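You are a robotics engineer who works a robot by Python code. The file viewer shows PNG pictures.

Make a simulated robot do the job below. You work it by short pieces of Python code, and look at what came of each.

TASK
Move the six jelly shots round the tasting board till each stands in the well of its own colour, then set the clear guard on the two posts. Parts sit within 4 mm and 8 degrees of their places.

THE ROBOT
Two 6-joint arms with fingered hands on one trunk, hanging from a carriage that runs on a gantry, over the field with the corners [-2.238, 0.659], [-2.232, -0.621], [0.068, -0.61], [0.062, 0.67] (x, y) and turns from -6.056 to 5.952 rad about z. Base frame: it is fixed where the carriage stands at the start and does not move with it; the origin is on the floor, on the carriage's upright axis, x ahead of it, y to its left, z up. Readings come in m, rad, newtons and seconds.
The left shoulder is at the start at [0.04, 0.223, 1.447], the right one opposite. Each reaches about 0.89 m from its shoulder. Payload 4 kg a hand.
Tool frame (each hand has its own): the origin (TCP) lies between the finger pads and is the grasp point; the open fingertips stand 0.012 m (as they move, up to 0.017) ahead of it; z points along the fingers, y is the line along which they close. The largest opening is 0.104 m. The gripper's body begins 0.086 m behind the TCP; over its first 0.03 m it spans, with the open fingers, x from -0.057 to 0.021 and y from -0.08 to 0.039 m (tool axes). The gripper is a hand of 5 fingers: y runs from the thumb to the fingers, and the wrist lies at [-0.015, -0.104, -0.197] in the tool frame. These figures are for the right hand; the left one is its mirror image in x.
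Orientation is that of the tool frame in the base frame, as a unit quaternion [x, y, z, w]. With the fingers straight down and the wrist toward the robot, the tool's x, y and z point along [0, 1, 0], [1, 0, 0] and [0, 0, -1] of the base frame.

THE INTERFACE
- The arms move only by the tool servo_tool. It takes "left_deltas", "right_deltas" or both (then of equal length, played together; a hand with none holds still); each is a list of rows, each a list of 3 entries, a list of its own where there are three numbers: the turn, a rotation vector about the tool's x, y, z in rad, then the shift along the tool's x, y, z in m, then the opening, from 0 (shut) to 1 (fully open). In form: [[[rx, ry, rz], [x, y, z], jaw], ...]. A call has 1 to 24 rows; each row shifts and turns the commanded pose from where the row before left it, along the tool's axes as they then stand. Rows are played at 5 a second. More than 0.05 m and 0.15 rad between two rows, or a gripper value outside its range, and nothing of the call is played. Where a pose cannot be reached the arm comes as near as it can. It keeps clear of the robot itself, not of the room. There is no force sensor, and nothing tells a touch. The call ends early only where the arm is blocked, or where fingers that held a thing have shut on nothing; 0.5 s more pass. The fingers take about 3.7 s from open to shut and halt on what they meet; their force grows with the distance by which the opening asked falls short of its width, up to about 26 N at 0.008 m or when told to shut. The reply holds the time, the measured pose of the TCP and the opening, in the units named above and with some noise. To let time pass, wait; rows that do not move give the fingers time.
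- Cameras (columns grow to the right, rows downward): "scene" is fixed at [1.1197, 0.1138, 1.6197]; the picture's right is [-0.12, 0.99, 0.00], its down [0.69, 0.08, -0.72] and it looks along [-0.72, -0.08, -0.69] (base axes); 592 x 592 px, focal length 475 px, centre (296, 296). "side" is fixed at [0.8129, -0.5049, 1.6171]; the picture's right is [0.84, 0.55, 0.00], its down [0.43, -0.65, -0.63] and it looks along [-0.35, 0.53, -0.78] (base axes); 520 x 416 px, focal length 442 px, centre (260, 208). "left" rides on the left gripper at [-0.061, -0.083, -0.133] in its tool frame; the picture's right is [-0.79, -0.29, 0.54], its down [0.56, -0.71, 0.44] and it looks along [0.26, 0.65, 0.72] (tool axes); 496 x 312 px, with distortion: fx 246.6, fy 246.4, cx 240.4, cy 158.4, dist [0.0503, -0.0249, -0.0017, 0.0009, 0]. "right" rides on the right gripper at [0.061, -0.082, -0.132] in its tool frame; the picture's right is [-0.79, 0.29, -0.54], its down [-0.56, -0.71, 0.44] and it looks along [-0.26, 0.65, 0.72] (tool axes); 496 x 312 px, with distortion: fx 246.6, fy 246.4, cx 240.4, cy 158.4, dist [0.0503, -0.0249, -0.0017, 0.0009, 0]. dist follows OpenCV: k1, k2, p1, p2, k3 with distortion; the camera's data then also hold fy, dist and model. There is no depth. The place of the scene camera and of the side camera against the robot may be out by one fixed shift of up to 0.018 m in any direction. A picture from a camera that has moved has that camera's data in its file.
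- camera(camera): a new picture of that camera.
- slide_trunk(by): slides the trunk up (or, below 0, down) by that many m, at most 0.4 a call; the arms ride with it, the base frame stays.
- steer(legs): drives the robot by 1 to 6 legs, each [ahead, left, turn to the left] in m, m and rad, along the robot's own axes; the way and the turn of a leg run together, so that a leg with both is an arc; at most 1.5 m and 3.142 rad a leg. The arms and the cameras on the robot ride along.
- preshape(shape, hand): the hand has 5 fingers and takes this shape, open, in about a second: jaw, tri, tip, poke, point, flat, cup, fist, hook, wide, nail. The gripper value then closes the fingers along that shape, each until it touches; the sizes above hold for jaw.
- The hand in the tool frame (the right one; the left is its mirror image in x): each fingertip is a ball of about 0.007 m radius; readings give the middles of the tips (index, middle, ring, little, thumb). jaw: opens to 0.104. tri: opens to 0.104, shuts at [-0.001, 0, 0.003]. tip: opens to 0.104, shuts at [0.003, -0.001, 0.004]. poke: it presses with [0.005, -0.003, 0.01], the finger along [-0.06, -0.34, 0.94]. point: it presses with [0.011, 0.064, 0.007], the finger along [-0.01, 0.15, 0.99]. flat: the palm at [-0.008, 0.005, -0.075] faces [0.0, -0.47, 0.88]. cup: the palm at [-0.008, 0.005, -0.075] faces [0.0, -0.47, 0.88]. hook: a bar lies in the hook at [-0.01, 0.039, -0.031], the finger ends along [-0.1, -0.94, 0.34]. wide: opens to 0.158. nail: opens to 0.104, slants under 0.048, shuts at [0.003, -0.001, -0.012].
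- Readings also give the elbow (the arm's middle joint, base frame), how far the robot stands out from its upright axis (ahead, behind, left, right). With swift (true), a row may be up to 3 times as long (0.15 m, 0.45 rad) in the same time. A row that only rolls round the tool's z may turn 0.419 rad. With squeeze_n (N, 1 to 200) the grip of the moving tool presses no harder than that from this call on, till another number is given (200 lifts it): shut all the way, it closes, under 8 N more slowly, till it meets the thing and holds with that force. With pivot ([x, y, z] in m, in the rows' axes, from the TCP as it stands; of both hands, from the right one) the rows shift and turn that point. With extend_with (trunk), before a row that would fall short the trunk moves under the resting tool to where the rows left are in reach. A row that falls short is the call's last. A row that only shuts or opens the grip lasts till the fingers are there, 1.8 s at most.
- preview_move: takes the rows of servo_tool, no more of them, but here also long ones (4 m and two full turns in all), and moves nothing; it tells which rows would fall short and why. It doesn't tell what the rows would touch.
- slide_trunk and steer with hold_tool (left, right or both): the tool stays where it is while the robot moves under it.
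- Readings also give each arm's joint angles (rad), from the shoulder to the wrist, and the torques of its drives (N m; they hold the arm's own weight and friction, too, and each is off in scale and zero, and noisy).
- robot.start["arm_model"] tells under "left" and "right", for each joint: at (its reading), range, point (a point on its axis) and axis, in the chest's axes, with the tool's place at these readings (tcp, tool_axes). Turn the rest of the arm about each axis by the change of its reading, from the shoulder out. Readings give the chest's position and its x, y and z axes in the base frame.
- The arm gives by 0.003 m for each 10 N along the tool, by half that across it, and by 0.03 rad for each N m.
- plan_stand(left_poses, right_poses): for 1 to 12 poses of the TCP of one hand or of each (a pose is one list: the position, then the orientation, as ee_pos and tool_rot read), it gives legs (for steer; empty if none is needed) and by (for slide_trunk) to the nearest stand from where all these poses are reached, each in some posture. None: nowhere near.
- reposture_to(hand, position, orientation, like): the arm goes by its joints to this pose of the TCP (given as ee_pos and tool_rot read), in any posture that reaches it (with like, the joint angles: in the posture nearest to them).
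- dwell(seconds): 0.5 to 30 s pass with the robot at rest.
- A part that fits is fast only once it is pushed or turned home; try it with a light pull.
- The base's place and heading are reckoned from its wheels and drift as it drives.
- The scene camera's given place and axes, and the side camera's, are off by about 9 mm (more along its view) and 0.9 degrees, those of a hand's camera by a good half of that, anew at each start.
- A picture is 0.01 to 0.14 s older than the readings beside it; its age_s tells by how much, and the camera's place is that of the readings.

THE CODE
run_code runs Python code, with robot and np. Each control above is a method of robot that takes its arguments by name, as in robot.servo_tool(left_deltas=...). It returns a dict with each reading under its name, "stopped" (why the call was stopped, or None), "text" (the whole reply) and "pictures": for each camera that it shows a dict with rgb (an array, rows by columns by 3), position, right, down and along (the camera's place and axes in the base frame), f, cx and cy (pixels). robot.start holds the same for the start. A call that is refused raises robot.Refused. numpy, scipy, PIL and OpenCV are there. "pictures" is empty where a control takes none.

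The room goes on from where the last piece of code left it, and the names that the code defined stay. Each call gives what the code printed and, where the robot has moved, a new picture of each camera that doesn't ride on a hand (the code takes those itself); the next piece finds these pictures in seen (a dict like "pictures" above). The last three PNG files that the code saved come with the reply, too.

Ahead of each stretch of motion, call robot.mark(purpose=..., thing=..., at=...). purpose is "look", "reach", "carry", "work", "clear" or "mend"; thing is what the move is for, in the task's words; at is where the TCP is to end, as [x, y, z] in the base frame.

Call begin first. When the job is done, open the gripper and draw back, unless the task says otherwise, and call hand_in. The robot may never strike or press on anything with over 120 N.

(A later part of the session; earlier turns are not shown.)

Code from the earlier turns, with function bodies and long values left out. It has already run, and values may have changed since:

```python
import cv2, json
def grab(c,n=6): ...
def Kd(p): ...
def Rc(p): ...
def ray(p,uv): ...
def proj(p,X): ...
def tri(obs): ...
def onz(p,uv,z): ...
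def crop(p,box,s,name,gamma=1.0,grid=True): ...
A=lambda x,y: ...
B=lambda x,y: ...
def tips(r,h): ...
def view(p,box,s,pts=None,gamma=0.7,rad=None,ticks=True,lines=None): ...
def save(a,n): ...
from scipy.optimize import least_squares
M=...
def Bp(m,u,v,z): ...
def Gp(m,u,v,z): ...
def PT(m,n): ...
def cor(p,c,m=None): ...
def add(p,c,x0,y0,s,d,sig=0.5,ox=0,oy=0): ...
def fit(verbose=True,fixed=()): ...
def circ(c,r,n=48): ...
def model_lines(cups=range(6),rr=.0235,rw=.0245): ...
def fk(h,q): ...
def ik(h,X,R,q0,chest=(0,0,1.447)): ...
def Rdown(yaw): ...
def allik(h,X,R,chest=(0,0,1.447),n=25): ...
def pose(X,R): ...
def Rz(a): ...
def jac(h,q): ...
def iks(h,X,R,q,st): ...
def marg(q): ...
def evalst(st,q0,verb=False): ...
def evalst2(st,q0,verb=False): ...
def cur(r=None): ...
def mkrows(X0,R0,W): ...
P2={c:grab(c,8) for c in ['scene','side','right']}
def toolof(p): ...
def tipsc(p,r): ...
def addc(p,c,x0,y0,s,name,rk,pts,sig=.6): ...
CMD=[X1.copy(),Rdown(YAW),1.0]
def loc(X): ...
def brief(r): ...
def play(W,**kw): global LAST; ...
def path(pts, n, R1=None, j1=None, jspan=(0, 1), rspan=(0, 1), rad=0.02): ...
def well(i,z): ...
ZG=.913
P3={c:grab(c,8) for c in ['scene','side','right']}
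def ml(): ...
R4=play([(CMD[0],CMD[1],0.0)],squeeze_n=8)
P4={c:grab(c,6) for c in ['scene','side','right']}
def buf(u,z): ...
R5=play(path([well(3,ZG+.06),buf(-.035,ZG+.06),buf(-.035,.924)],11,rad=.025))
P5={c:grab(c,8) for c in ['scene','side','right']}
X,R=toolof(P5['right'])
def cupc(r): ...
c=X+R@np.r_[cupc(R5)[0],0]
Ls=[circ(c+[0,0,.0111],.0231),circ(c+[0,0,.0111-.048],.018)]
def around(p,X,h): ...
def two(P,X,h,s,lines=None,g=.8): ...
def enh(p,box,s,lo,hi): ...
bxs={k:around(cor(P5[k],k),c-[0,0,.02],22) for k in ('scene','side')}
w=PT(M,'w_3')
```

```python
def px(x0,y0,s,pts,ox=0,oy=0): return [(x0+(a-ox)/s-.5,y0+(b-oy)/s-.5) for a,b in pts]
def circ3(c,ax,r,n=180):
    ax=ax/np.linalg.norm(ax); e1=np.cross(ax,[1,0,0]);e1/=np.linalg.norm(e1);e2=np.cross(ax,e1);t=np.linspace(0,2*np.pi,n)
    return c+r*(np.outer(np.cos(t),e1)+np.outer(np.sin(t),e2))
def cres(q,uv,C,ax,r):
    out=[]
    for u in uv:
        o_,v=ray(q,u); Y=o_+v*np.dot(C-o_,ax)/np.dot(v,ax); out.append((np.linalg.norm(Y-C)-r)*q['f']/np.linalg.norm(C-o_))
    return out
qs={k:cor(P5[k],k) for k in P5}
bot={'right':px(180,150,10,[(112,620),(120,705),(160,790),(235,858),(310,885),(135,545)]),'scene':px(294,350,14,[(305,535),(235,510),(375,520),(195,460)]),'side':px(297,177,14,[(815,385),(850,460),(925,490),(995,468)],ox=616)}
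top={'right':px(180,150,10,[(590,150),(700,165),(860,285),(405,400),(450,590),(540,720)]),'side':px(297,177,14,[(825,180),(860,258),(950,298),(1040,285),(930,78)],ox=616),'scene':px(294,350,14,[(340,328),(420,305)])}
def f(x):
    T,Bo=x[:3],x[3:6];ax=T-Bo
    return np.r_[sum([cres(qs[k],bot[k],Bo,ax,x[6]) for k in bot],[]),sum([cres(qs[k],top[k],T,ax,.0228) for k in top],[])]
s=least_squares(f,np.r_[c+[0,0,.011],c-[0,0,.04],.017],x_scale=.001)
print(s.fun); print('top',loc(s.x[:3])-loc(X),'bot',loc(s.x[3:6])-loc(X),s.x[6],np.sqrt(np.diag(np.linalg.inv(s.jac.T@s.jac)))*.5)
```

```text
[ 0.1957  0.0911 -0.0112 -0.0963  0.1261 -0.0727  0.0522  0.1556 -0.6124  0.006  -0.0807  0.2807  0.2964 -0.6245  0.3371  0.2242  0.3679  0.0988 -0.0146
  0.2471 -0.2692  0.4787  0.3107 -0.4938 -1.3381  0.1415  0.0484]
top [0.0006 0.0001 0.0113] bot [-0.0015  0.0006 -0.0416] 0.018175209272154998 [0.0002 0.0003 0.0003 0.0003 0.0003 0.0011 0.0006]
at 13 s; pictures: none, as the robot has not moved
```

```python
YAW=M['th']+np.pi/2; RG=Rdown(YAW)
XB=CMD[0].copy(); XB[2]=.9018
R6=play(path([XB],4)); P6=grab('right',4); print(loc(toolof(P6)[0]))
JO=.62
robot.mark(purpose='clear',thing='red jelly shot',at=(XB+[0,0,.05]).tolist())
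play([(CMD[0],CMD[1],JO)])
robot.mark(purpose='reach',thing='green jelly shot',at=well(2,ZG).tolist())
R7=play(path([[*XB[:2],.958],well(2,.958),well(2,ZG)],11,RG,rad=.016))
P7={c:grab(c,6) for c in ['scene','side','right']}
print(loc(toolof(P7['right'])[0]))
Ls=ml()+[circ([*XB[:2],.9135],.023),circ([*XB[:2],.8605],.018)]
save(view(cor(P7['right'],'right'),(0,0,380,312),3,tipsc(P7['right'],R7),0.7,0.007,lines=Ls),'a.png')
save(two(P7,XB-[0,0,.02],40,7,Ls[-2:]),'b.png')
```

```text
t 14.4 stopped None board uvz [-0.0338  0.1045  0.9024] err mm [ 1.1872 -0.1097  0.6   ] rot [ 0.0019 -0.0007 -0.0001] gap 0.0349 chest [-0.025, -0.0177, 1.4464]
   tips [[0.0076, 0.0229, 0.0032], [-0.0096, 0.022, 0.0035], [0.0008, -0.0269, 0.0031]] q [0.103, 0.26, 0.0, 1.522, 0.372, -0.99, -0.185] tq [12.64, 5.39, 0.54, 6.22, -0.66, 0.71, 0.05]
[-0.0344  0.1043  0.9004]
t 16.0 stopped None board uvz [-0.0339  0.1045  0.9025] err mm [ 1.0466 -0.095   0.7   ] rot [ 0.0019 -0.0007 -0.0001] gap 0.0655 chest [-0.025, -0.0177, 1.4464]
   tips [[0.0094, 0.0388, 0.0037], [-0.01, 0.0384, 0.0036], [-0.0002, -0.0415, 0.003]] q [0.101, 0.26, 0.0, 1.524, 0.37, -0.99, -0.185] tq [12.4, 5.64, 0.46, 5.53, -0.52, 0.6, 0.03]
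t 18.7 stopped None board uvz [-0.0358  0.0004  0.9121] err mm [-0.8382  0.4048 -0.9   ] rot [ 0.0019 -0.0007 -0.0021] gap 0.0657 chest [-0.025, -0.0177, 1.4464]
   tips [[0.0094, 0.0388, 0.0037], [-0.01, 0.0384, 0.0036], [-0.0002, -0.0415, 0.003]] q [-0.244, 0.414, 0.0, 1.857, 0.421, -0.944, -0.035] tq [5.51, 6.45, 1.0, 5.53, -0.66, 0.53, 0.08]
[-0.0355  0.0011  0.9117]
at 19 s; pictures: scene, side, a.png, b.png
```

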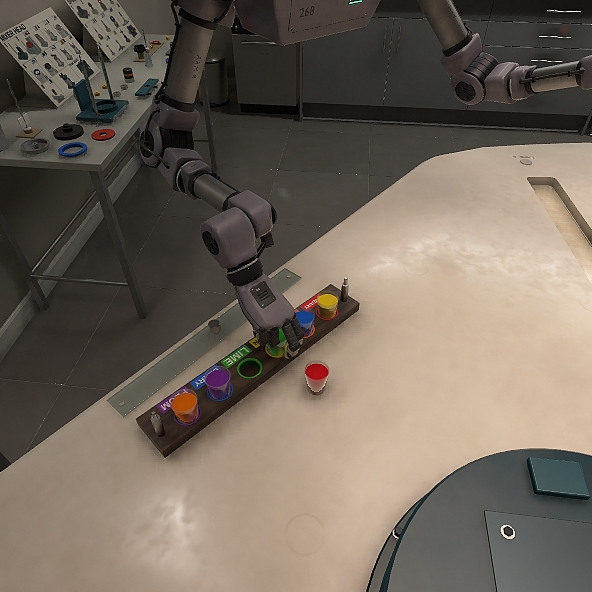

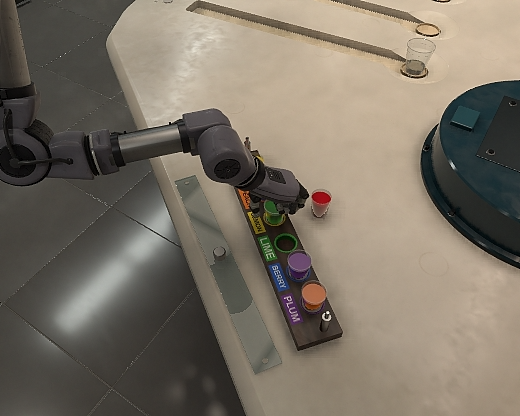

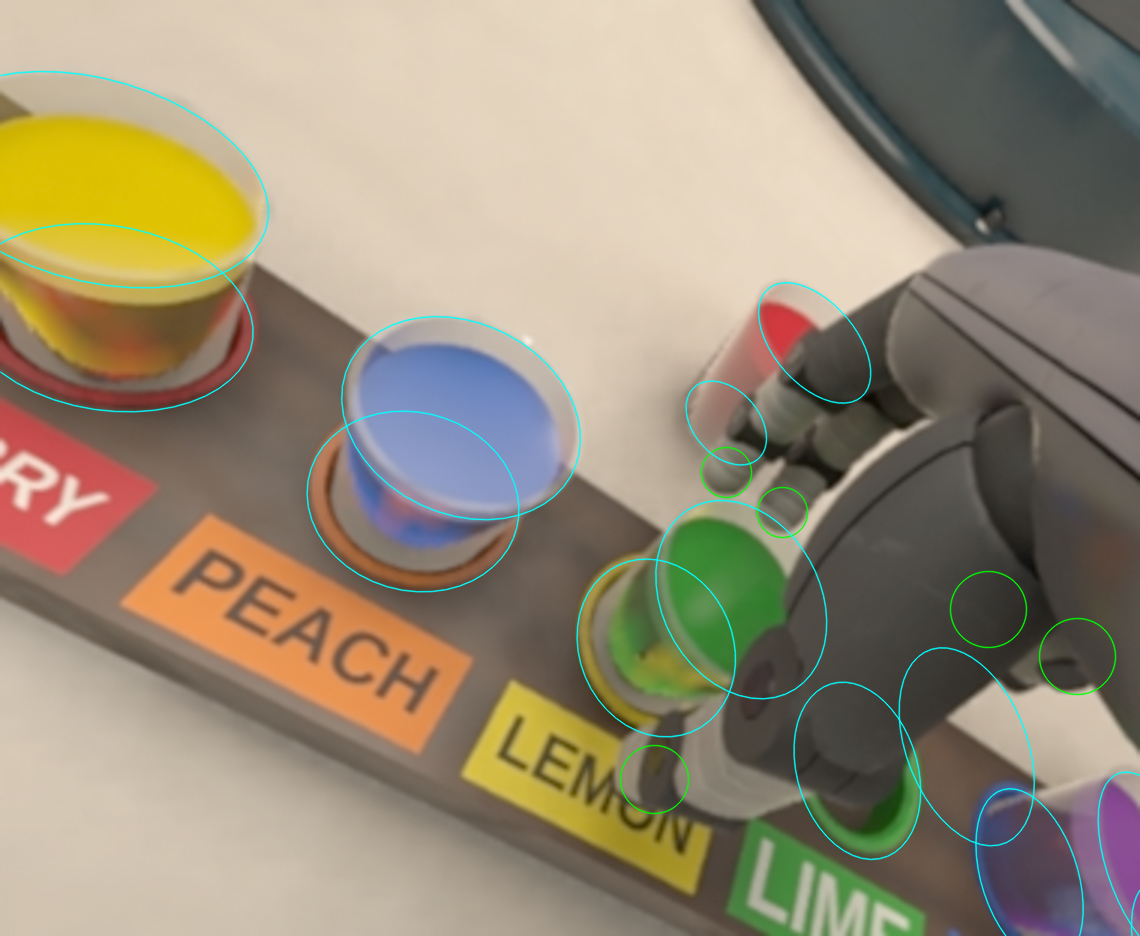

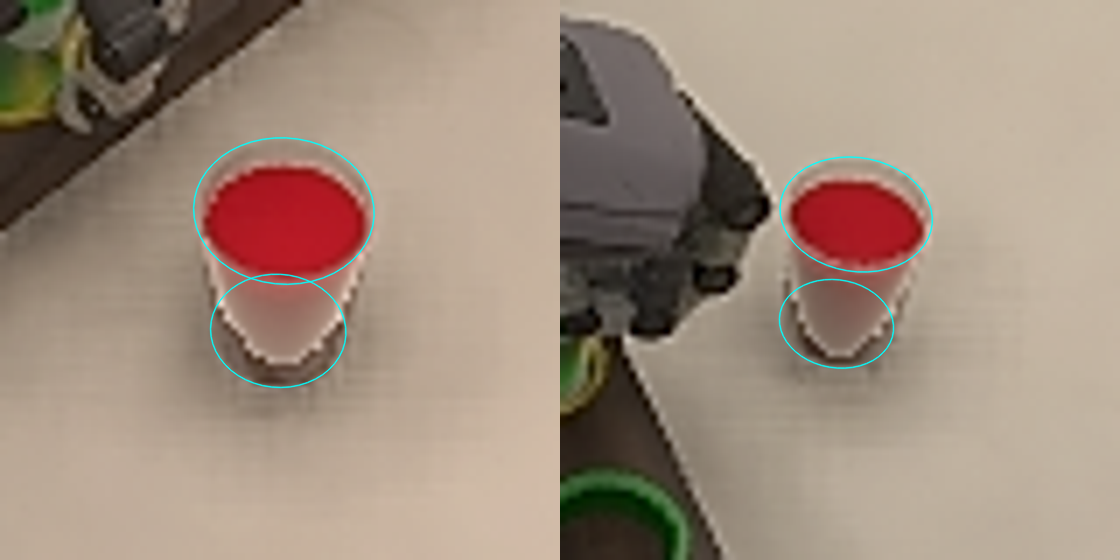

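```python
from scipy.ndimage import map_coordinates
def edge_obs(q,segs,rng_=4):
    # segs: list of (point, tangent); find strongest colour edge along the image normal
    out=[];H,W=q['avg'].shape[:2]; ts=np.arange(-rng_,rng_+.01,.25)
    for X,T in segs:
        d=X-q['position']
        if np.dot(d,q['along'])<.55*np.linalg.norm(d): continue
        a,b=proj(q,np.array([X,X+T*.001])); t=(b-a)/np.linalg.norm(b-a); n=np.array([-t[1],t[0]])
        if not(6<a[0]<W-7 and 6<a[1]<H-7): continue
        uv=a+ts[:,None]*n; I=np.array([map_coordinates(q['avg'][:,:,k],[uv[:,1],uv[:,0]],order=1) for k in range(3)]).T
        g=np.linalg.norm(I[4:]-I[:-4],axis=1); i=g.argmax(); tt=ts[2:-2]
        if g[i]<12 or i<2 or i>len(g)-3: continue
        w=np.clip(g-.6*g[i],0,None)*(np.abs(tt-tt[i])<1.5); out.append((X,n,a+n*(w@tt)/w.sum()))
    return out
def label_segs():
    S_=[]
    for i in range(6):
        for k in range(4):
            a,b=PT(M,f'l_{i}_{k}'),PT(M,f'l_{i}_{(k+1)%4}'); T=(b-a)/np.linalg.norm(b-a)
            for t in np.linspace(.12,.88,5 if k%2==0 else 10): S_.append((a+(b-a)*t,T))
    return S_
def refine(p,verbose=True):
    q=cor(p,'right'); q0=q['position'].copy()
    for rg in (4,2.5):
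        E=edge_obs(q,label_segs(),rg)
        if len(E)<15: print('few edges'); return q,np.zeros(3)
        Xs=np.array([e[0] for e in E]);N=np.array([e[1] for e in E]);U_=np.array([e[2] for e in E])
        def f(x): qq=dict(q);qq['position']=q0+x; return np.r_[((proj(qq,Xs)-U_)*N).sum(1),x/.003]
        s=least_squares(f,q['position']-q0,loss='cauchy',f_scale=.4,x_scale=.001); q['position']=q0+s.x
    if verbose: print('seen TCP (board uvz)',loc(toolof(p)[0]+s.x),'shift mm',1000*Rz(-M['th'])@s.x,'n',len(E),'med',np.median(np.abs(s.fun)).round(2))
    return q,s.x
for P_ in (P2,P3,P4,P7): refine(P_['right'])
R8=play([(CMD[0],CMD[1],0.0)],squeeze_n=8); print(cupc(R8)); assert .03<R8['right_finger_gap']<.042
P8=grab('right',4); refine(P8)
robot.mark(purpose='carry',thing='green jelly shot',at=well(3,ZG).tolist())
R9=play(path([well(2,.95),well(3,.95),well(3,.932)],8,rad=.014))
def hover_check(i,r):
    P={c:grab(c,6) for c in ['scene','side','right']}; q,dx=refine(P['right']); X,R=toolof(P['right']); X=X+dx; print(cupc(r))
    Ls=[circ(well(i,X[2]+.0111),.0228),circ(well(i,X[2]-.0416),.018)]
    save(np.hstack([view(q,(165,145,285,275),6,None,0.7),view(q,(165,145,285,275),6,None,0.7,lines=Ls+[circ(well(i,M['zb']),.0235)])]),'a.png')
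    save(np.vstack([two(P,X-[0,0,.025],26,10,None,.6),two(P,X-[0,0,.025],26,10,Ls,.6)]),'b.png'); return P
P9=hover_check(3,R9)
```

```text
seen TCP (board uvz) [ 0.0339 -0.0003  1.0188] shift mm [-0.0159 -0.0924 -0.2444] n 87 med 0.13
seen TCP (board uvz) [0.0354 0.0007 0.9117] shift mm [ 0.1676 -0.0549 -0.1122] n 80 med 0.16
seen TCP (board uvz) [0.0354 0.0001 0.9114] shift mm [ 0.258  -0.1724 -0.2127] n 84 med 0.17
seen TCP (board uvz) [-0.0353 -0.0001  0.9118] shift mm [ 0.2004 -1.2106  0.0713] n 79 med 0.11
t 20.8 stopped None board uvz [-0.0358  0.0003  0.9119] err mm [-0.9159  0.3418 -1.1   ] rot [ 0.0019 -0.0007 -0.0021] gap 0.0334 chest [-0.025, -0.0177, 1.4464]
   tips [[0.0085, 0.022, 0.0031], [-0.0095, 0.0219, 0.004], [-0.0003, -0.0281, 0.0032]] q [-0.244, 0.414, 0.0, 1.857, 0.421, -0.944, -0.035] tq [5.35, 6.54, 0.66, 5.54, -0.63, 0.6, 0.07]
(array([-0.0004, -0.0023]), np.float64(0.025834436725873017))
seen TCP (board uvz) [-0.0353 -0.0001  0.9117] shift mm [ 0.1777 -1.006   0.088 ] n 85 med 0.14
t 22.7 stopped None board uvz [0.0339 0.0001 0.9318] err mm [-1.0569  0.0778 -0.2   ] rot [ 0.0019 -0.0007 -0.0021] gap 0.0334 chest [-0.0251, -0.0177, 1.4464]
   tips [[0.0071, 0.0228, 0.0038], [-0.0095, 0.0219, 0.004], [-0.0009, -0.0281, 0.0035]] q [-0.243, 0.651, 0.0, 1.794, 0.637, -0.862, -0.01] tq [6.08, 9.18, 0.43, 4.62, -0.69, 0.73, 0.09]
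seen TCP (board uvz) [ 0.0348 -0.0005  0.9322] shift mm [-0.0296  0.6468  1.4068] n 86 med 0.13
(array([ 0.0001, -0.0022]), np.float64(0.025937243569858253))
at 23 s; pictures: scene, side, a.png, b.png
```

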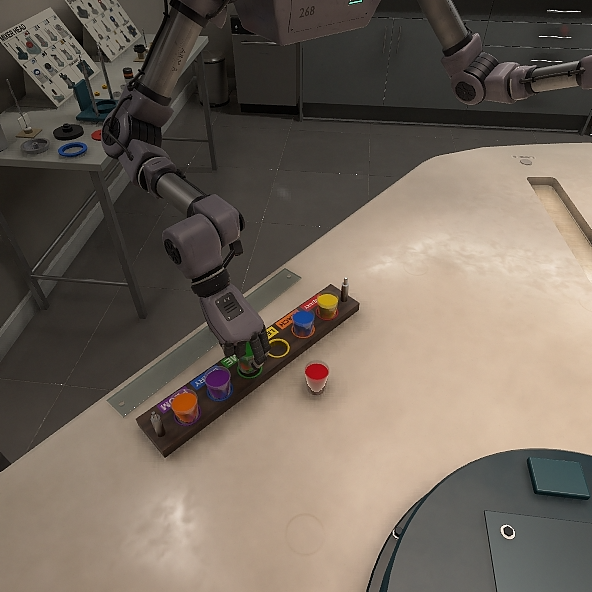

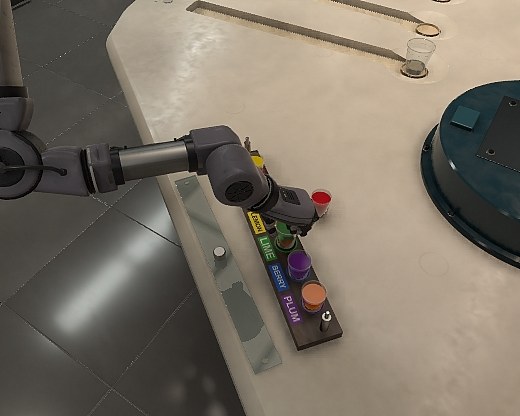

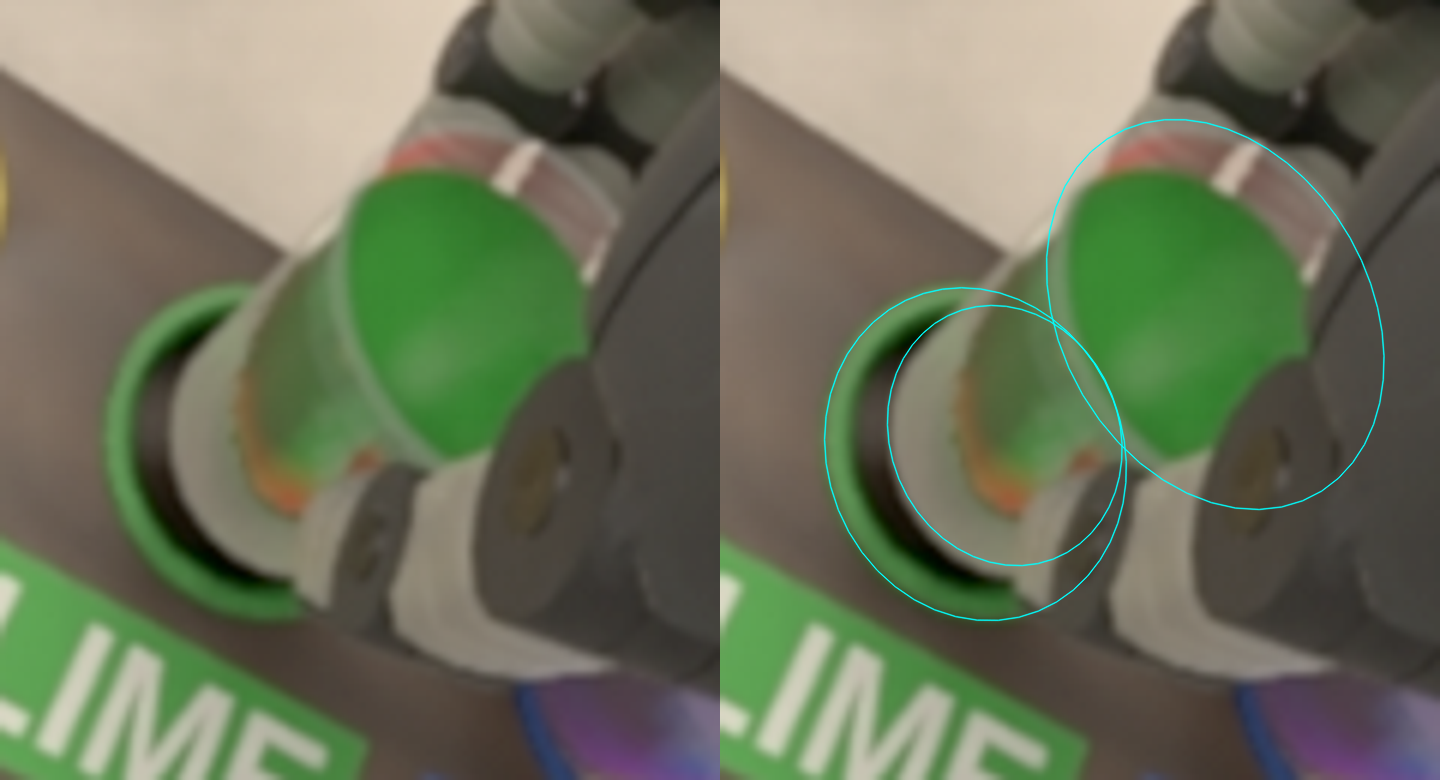

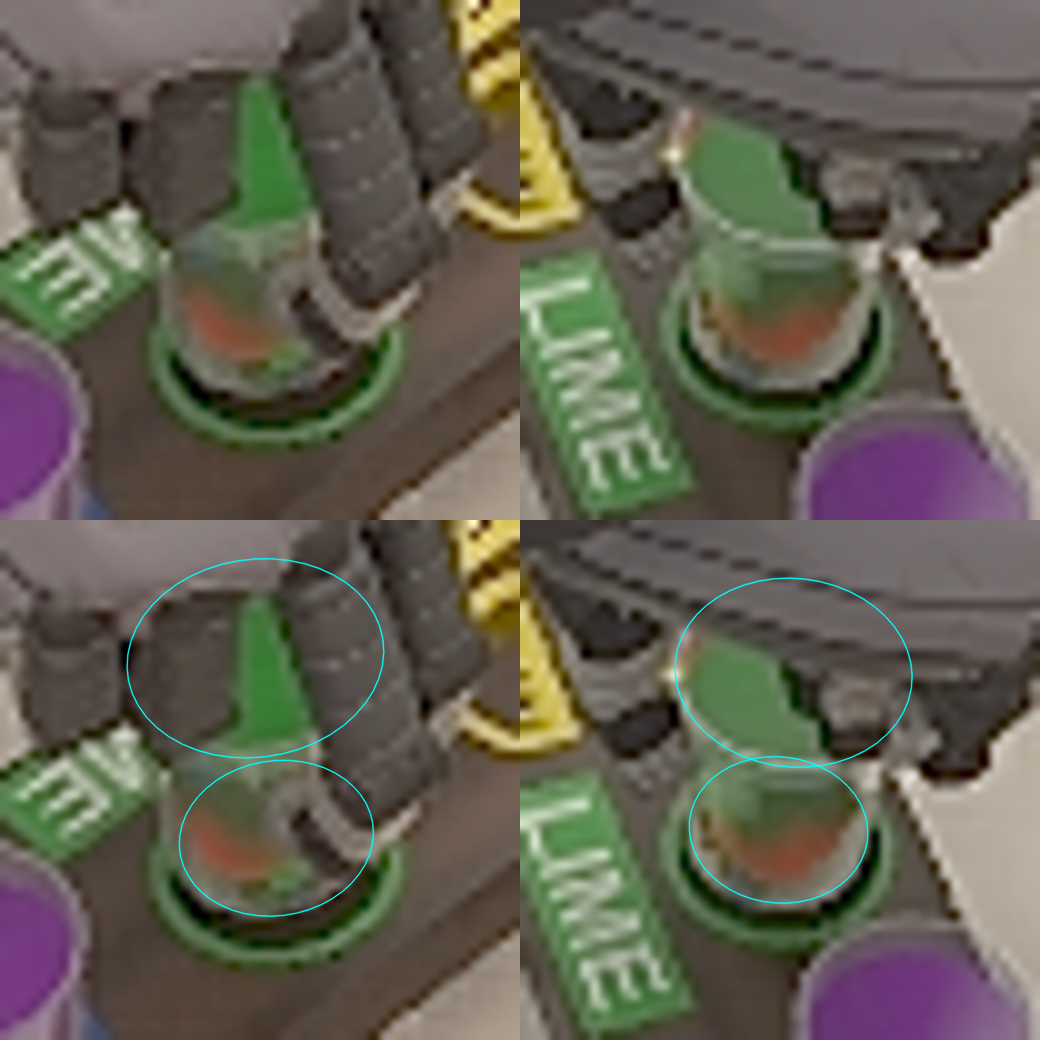

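```python
def foot(P,i,zoff=-.0416,show=True):
    q,dx=refine(P['right'],False); X=toolof(P['right'])[0]+dx; C0=well(i,X[2]+zoff); x=np.zeros(2)
    Q={'right':q,'scene':cor(P['scene'],'scene'),'side':cor(P['side'],'side')}
    arcs={'right':(150,275),'side':(-100,50),'scene':(-40,50)}
    for rg in (3.5,2.):
        C=C0+Rz(M['th'])@np.r_[x,0]; E={}
        for k,qq in Q.items():
            E[k]=[]; ts=np.arange(-rg,rg+.01,.25)*(1 if k=='right' else .75); g_=qq['avg'].min(2)
            for a in np.radians(np.arange(*arcs[k],5 if k=='right' else 10))+M['th']:
                e=np.array([np.cos(a),np.sin(a),0]); p0,p1,pc=proj(qq,np.array([C+.018*e,C+.018*e+.001*np.cross([0,0,1],e),C])); t=(p1-p0)/np.linalg.norm(p1-p0); n=np.array([-t[1],t[0]]); n*=np.sign(n@(p0-pc))
                uv=p0+ts[:,None]*n; I=map_coordinates(g_,[uv[:,1],uv[:,0]],order=1); g=I[:-4]-I[4:]; j=g.argmax(); tt=ts[2:-2]
                if g[j]<6 or j in(0,len(g)-1): continue
                w=np.clip(g-.6*g[j],0,None); E[k].append(p0+n*(w@tt)/w.sum())
        def f(y,ks=list(Q)): return np.array(sum([cres(Q[k],E[k],C0+Rz(M['th'])@np.r_[y,0],np.array([0,0,1.]),.018) for k in ks],[]))
        s=least_squares(f,x,loss='cauchy',f_scale=.5,x_scale=.001); x=s.x
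    for k in Q:
        if len(E[k])>3: print('  ',k,len(E[k]),1000*least_squares(lambda y:f(y,[k]),x,loss='cauchy',f_scale=.5,x_scale=.001).x)
    print('foot off well (u,v) mm',1000*x,'med',np.median(np.abs(s.fun)).round(2)); return x
off=foot(P9,3)
```

```text
right 25 [ 0.8937 -1.1271]
   scene 8 [ 1.2545 -0.798 ]
   side 15 [ 1.7099 -1.0067]
foot off well (u,v) mm [ 1.0025 -1.1736] med 0.16
at 23 s; pictures: none, as the robot has not moved
```

```python
def insert(i,off,z=ZG-.0004):
    X=CMD[0]-Rz(M['th'])@np.r_[off,0]; z0=X[2]
    W=[(np.r_[X[:2],z0+(z-z0)*f],CMD[1],0.) for f in (.15,.45,.8,1)]
    r=play(W); p=grab('right',4); q,dx=refine(p)
    save(view(q,(165,145,285,275),6,None,0.7,lines=[circ(well(i,M['zj']),.0228),circ(well(i,M['zb']),.0235)]),'c.png')
    zt=toolof(p)[0][2]+dx[2]; assert zt<z+.0012 and min(t[2] for t in np.array(r['right_fingertips'])[[0,1,4]])>.001, 'not seated'
def gp(i,z): return Bp(M,(i-2.5)*M['d'],.0008,z)
def at_grasp(r):
    P={c:grab(c,5) for c in ['scene','side','right']}; q,dx=refine(P['right'])
    save(view(q,(0,40,400,312),3,None,0.7,lines=ml()),'a.png'); return P
insert(3,off)
robot.mark(purpose='clear',thing='green jelly shot',at=well(3,.95).tolist())
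play([(CMD[0],CMD[1],JO)])
robot.mark(purpose='reach',thing='yellow jelly shot',at=gp(0,ZG).tolist())
R10=play(path([gp(3,.952),gp(0,.952),gp(0,ZG)],12,rad=.02))
P10=at_grasp(R10)
save(two(P10,well(3,.9),35,8,ml()),'b.png')
```

```text
t 23.9 stopped None board uvz [0.035  0.0028 0.9133] err mm [1.0842 1.6288 0.7   ] rot [ 0.0019 -0.0007 -0.0021] gap 0.0334 chest [-0.025, -0.0177, 1.4464]
   tips [[0.0071, 0.0228, 0.0038], [-0.0095, 0.0219, 0.004], [-0.0006, -0.0282, 0.003]] q [-0.215, 0.6, 0.0, 1.733, 0.628, -0.845, -0.068] tq [6.02, 8.69, 0.66, 4.67, -0.62, 0.75, 0.04]
seen TCP (board uvz) [0.0343 0.0016 0.9121] shift mm [-0.1681 -0.6211  0.5528] n 84 med 0.13
t 25.5 stopped None board uvz [0.0349 0.0027 0.9131] err mm [0.9288 1.5029 0.5   ] rot [ 0.0019 -0.0007 -0.0021] gap 0.0654 chest [-0.025, -0.0177, 1.4464]
   tips [[0.0088, 0.0392, 0.0044], [-0.0098, 0.0388, 0.004], [0.0003, -0.04, 0.0027]] q [-0.215, 0.6, 0.0, 1.733, 0.628, -0.845, -0.068] tq [6.13, 8.7, 0.76, 4.94, -0.6, 0.52, 0.03]
t 28.3 stopped None board uvz [-0.1726  0.001   0.9113] err mm [ 2.0827  0.2119 -1.7   ] rot [ 0.0019 -0.0007 -0.0021] gap 0.0654 chest [-0.025, -0.0177, 1.4464]
   tips [[0.0088, 0.0392, 0.0044], [-0.0098, 0.0388, 0.004], [0.0003, -0.04, 0.0027]] q [-0.258, -0.087, 0.0, 1.958, 0.035, -1.065, -0.201] tq [4.71, 1.45, 0.64, 5.64, -0.43, 0.73, 0.11]
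seen TCP (board uvz) [-0.1735  0.0014  0.9116] shift mm [0.8919 1.6562 1.1906] n 42 med 0.13
at 28 s; pictures: scene, side, c.png, a.png, b.png
```

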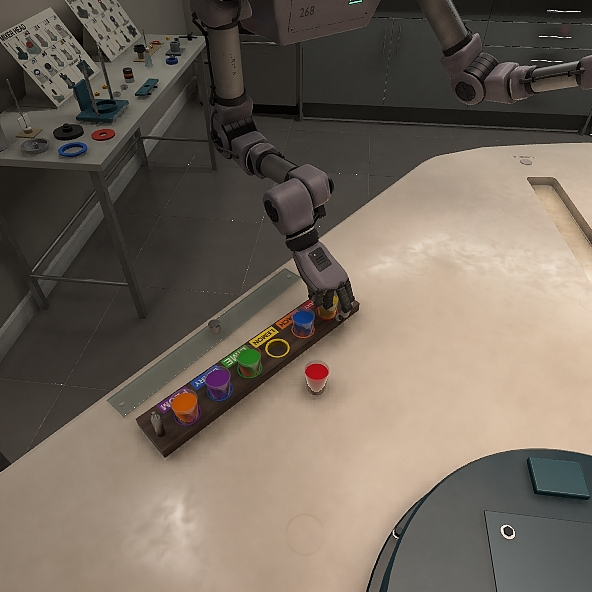

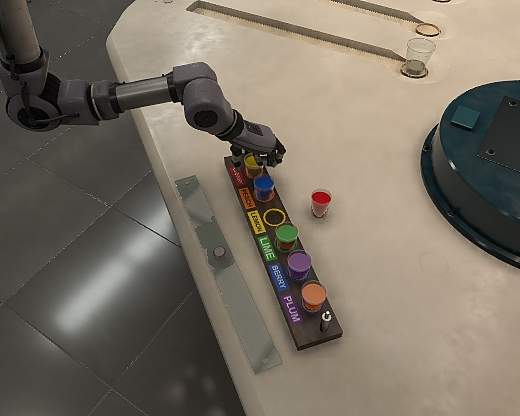

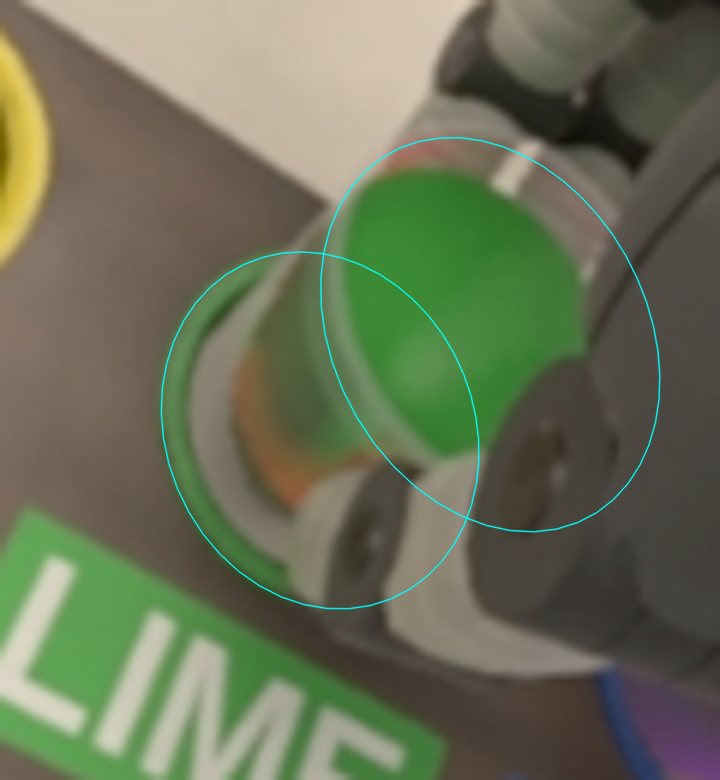

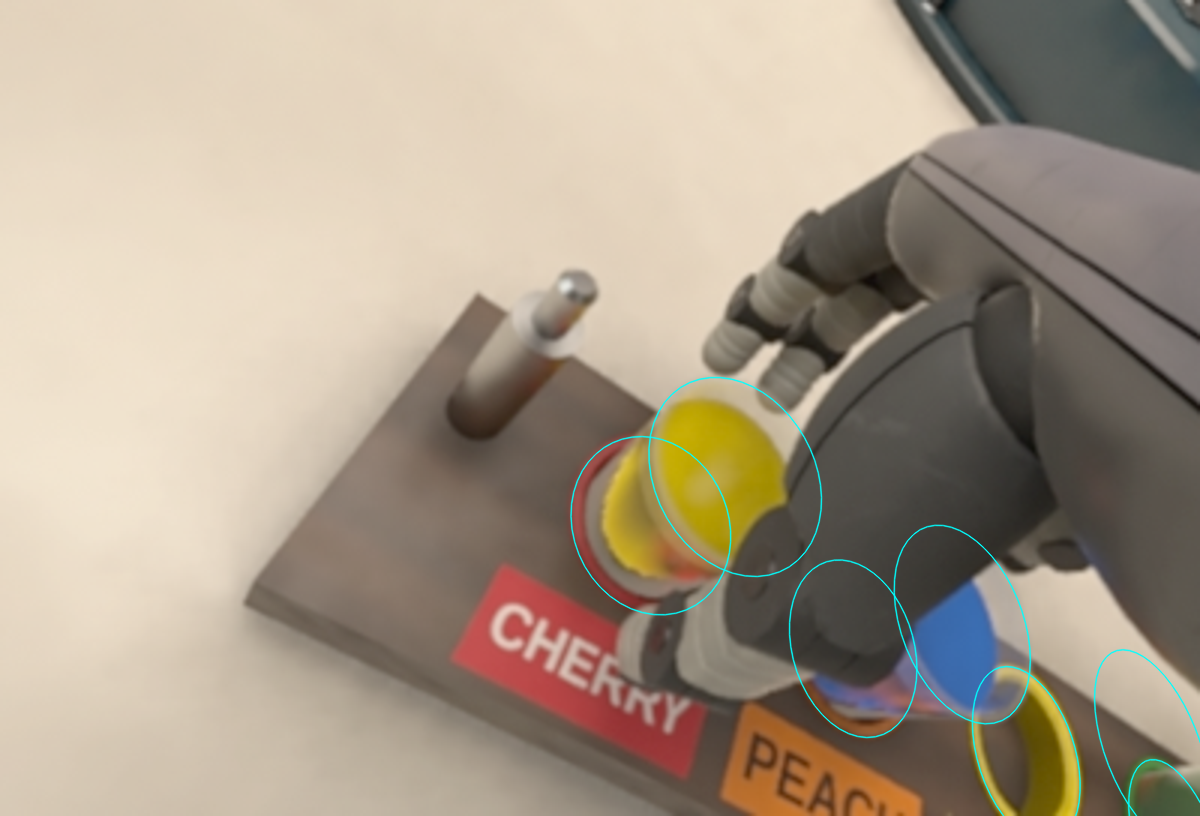

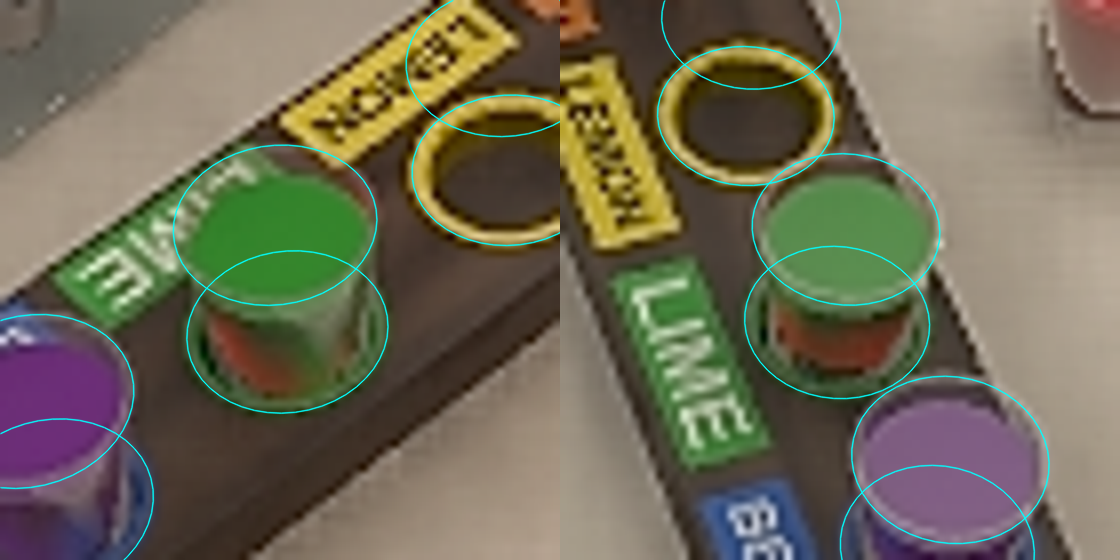

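```python
def clearance(W,others):
    Xs=np.array([CMD[0]]+[w[0] for w in W]); D=np.vstack([np.linspace(a,b,10) for a,b in zip(Xs,Xs[1:])]); m=1
    for i in others:
        c=well(i,M['zj']); h=np.linalg.norm(D[:,:2]-c[:2],axis=1)-.043; v=D[:,2]-.043-M['zj']; m=min(m,np.maximum(h,v).min())
    return m
def grip():
    r=play([(CMD[0],CMD[1],0.0)],squeeze_n=8); print(cupc(r)); assert .03<r['right_finger_gap']<.042; return r
def carry(to,n,others,ztop=.985,rad=.022):
    W=path([[*CMD[0][:2],ztop],[*to[:2],ztop],to],n,rad=rad); cl=clearance(W,others); print('clearance',cl); assert cl>.009
    return play(W)
grip()
robot.mark(purpose='carry',thing='yellow jelly shot',at=gp(2,ZG).tolist())
R11=carry(gp(2,.932),13,[1,3,4,5])
P11=hover_check(2,R11); off=foot(P11,2)
```

```text
t 30.4 stopped None board uvz [-0.1724  0.0014  0.9117] err mm [ 2.2676  0.6191 -1.3   ] rot [ 0.0019 -0.0007 -0.0021] gap 0.0323 chest [-0.025, -0.0177, 1.4464]
   tips [[0.0076, 0.0221, 0.0042], [-0.0104, 0.0214, 0.0036], [0.0005, -0.0282, 0.0027]] q [-0.258, -0.087, 0.0, 1.958, 0.035, -1.063, -0.199] tq [4.74, 0.64, 0.79, 5.77, -0.49, 0.65, 0.07]
(array([-0.0005, -0.0024]), np.float64(0.025804519924227803))
clearance 0.013683149973486408
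t 33.3 stopped None board uvz [-0.0356  0.0002  0.9313] err mm [-0.6493 -0.6283 -0.7   ] rot [ 0.0019 -0.0007 -0.0021] gap 0.033 chest [-0.025, -0.0176, 1.4464]
   tips [[0.0071, 0.0221, 0.0042], [-0.0105, 0.0202, 0.004], [0.0005, -0.0282, 0.0027]] q [-0.251, 0.443, 0.0, 1.913, 0.428, -0.986, 0.003] tq [5.89, 6.5, 0.75, 5.59, -0.71, 0.69, 0.12]
seen TCP (board uvz) [-0.0352  0.0006  0.9313] shift mm [-0.2913 -0.1642  0.5496] n 86 med 0.13
(array([ 0.0009, -0.0027]), np.float64(0.025537015876197958))
   right 25 [-2.2896 -0.4045]
   scene 9 [-2.6613 -0.7909]
   side 15 [-2.591  -0.1742]
foot off well (u,v) mm [-2.3567 -0.3581] med 0.1
at 33 s; pictures: scene, side, a.png, b.png
```

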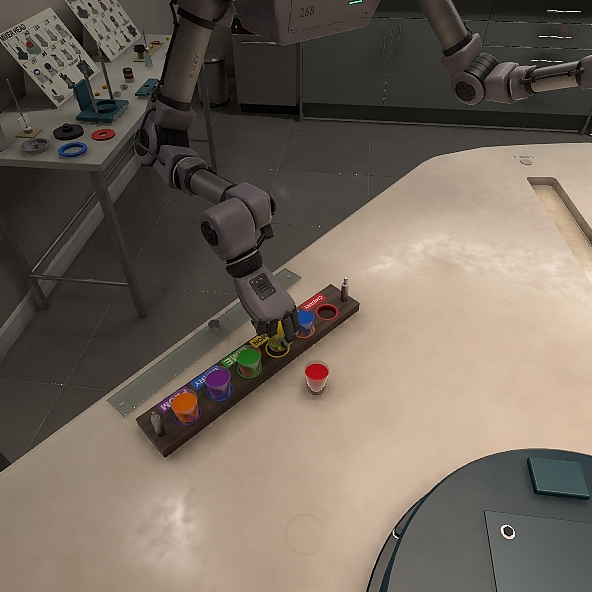

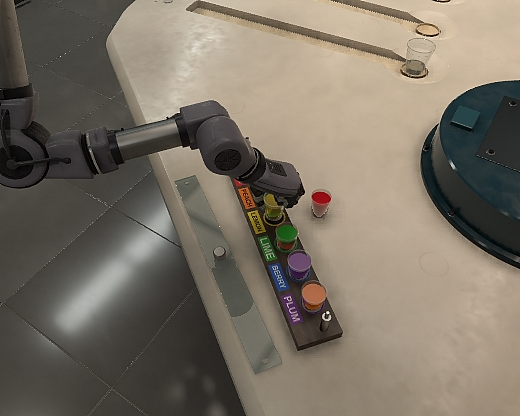

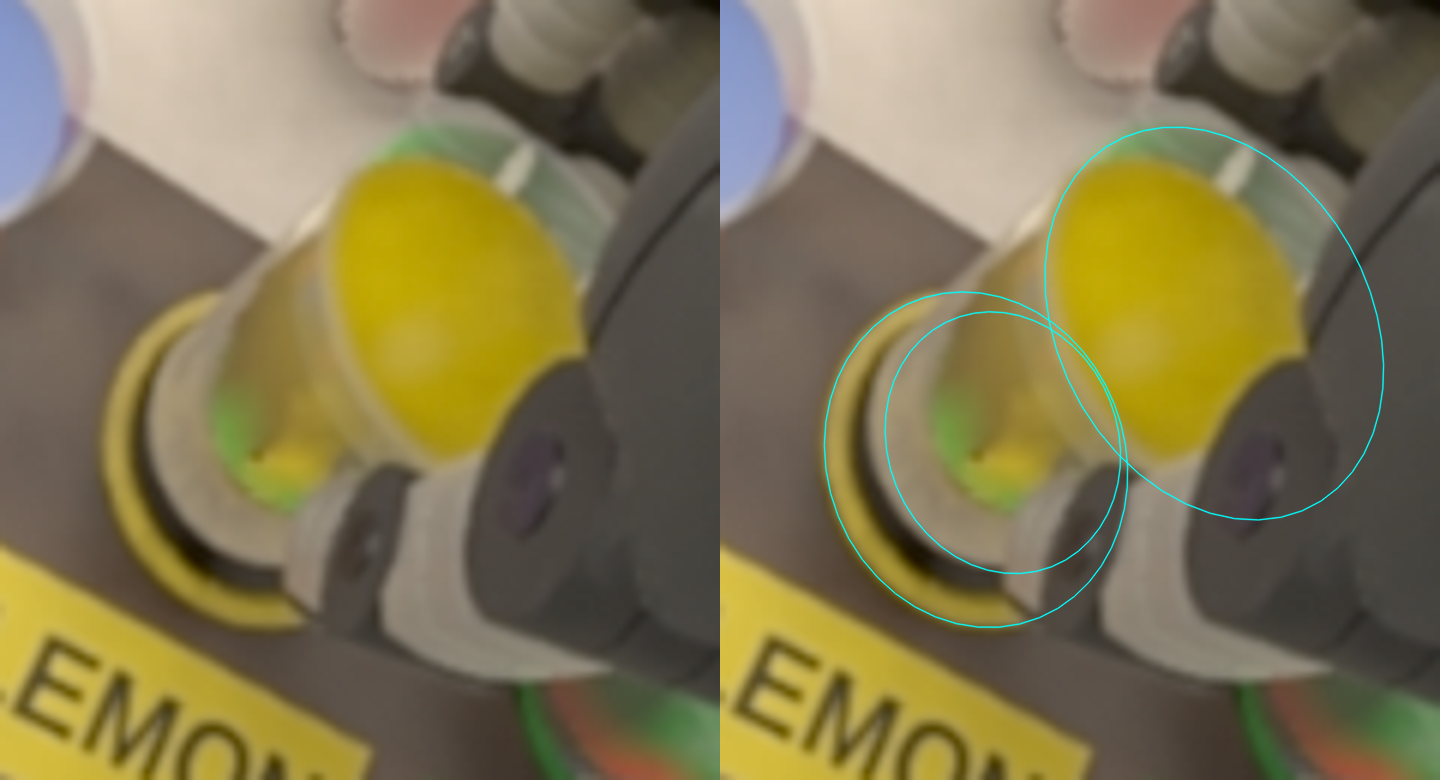

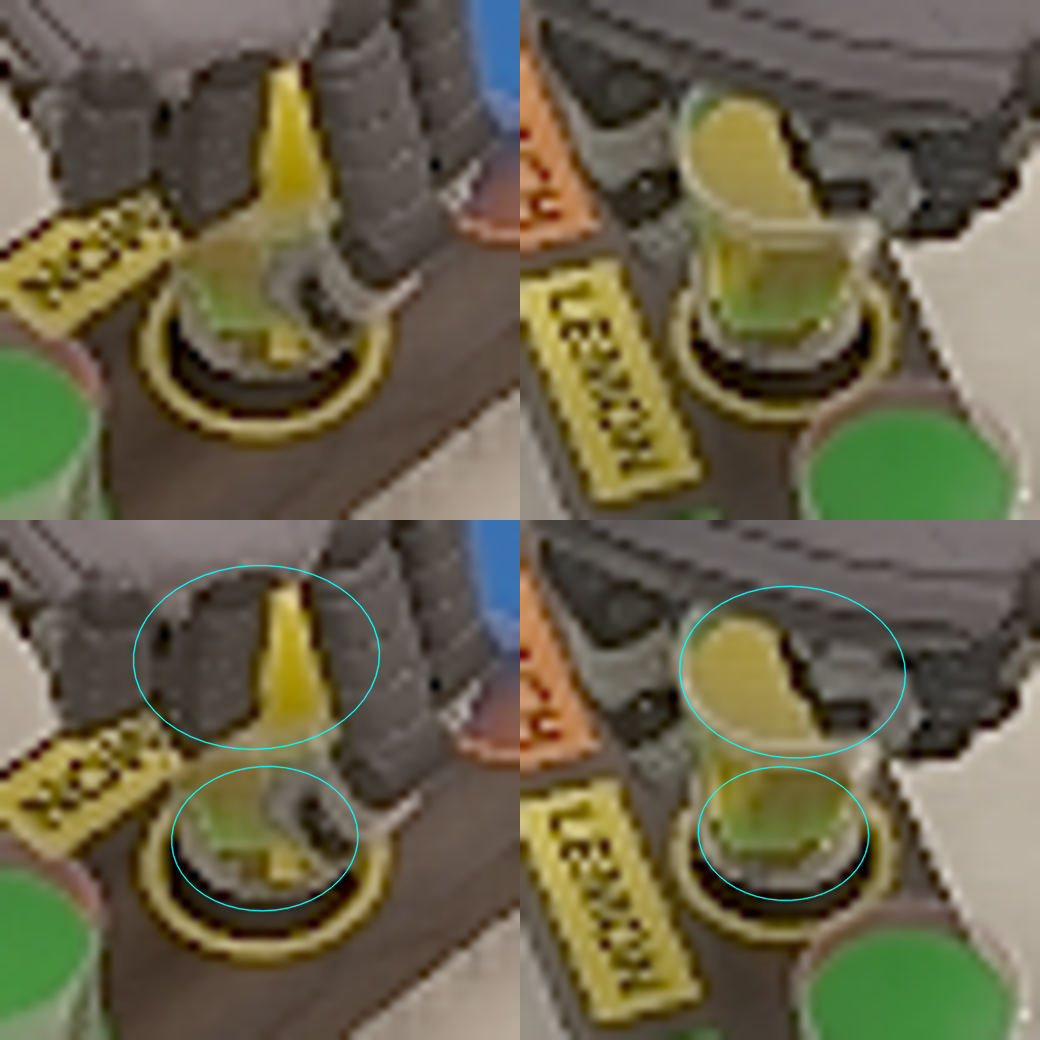

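```python
insert(2,off*.9)
robot.mark(purpose='clear',thing='yellow jelly shot',at=well(2,.95).tolist())
play([(CMD[0],CMD[1],JO)])
XR=np.r_[XB[:2],.9035]+Rz(M['th'])@[0,.0005,0]
robot.mark(purpose='reach',thing='red jelly shot',at=XR.tolist())
R12=play(path([[*CMD[0][:2],.956],[*XR[:2],.956],XR],11,rad=.016))
P12={c:grab(c,5) for c in ['scene','side','right']}; q,dx=refine(P12['right'])
Ls=[circ([*XB[:2],.9135],.023),circ([*XB[:2],.8605],.018)]
save(view(q,(0,40,400,312),3,None,0.7,lines=Ls),'a.png')
save(two(P12,Bp(M,-.035,.05,.9),45,6,ml()+Ls),'b.png')
```

```text
t 34.5 stopped None board uvz [-0.0316  0.0012  0.9122] err mm [ 1.2523  0.1211 -0.4   ] rot [ 0.0019 -0.0007 -0.0021] gap 0.0329 chest [-0.0251, -0.0176, 1.4464]
   tips [[0.0071, 0.0221, 0.0042], [-0.0105, 0.0202, 0.004], [0.0005, -0.0282, 0.0027]] q [-0.239, 0.419, 0.0, 1.848, 0.429, -0.941, -0.038] tq [6.17, 6.78, 0.58, 5.97, -0.67, 0.65, 0.13]
seen TCP (board uvz) [-0.0324  0.0009  0.911 ] shift mm [ 0.2148 -0.6347  0.5475] n 83 med 0.13
t 35.9 stopped None board uvz [-0.0313  0.0012  0.9126] err mm [ 1.5336  0.0916 -0.    ] rot [ 0.0019 -0.0007 -0.0021] gap 0.0655 chest [-0.025, -0.0177, 1.4464]
   tips [[0.0092, 0.0387, 0.0036], [-0.011, 0.0382, 0.0036], [0.0003, -0.0415, 0.003]] q [-0.239, 0.421, 0.0, 1.848, 0.429, -0.941, -0.037] tq [5.36, 7.2, 0.81, 5.49, -0.62, 0.58, 0.08]
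t 38.6 stopped None board uvz [-0.0352  0.105   0.9032] err mm [-0.2528 -0.1034 -0.3   ] rot [ 0.0019 -0.0007 -0.0021] gap 0.0647 chest [-0.0249, -0.0177, 1.4464]
   tips [[0.0092, 0.0387, 0.0036], [-0.011, 0.0382, 0.0036], [-0.0004, -0.0398, 0.0036]] q [0.103, 0.264, 0.0, 1.525, 0.374, -0.991, -0.185] tq [12.26, 5.73, 1.24, 5.59, -0.53, 0.64, 0.11]
few edges
at 39 s; pictures: scene, side, c.png, a.png, b.png
```

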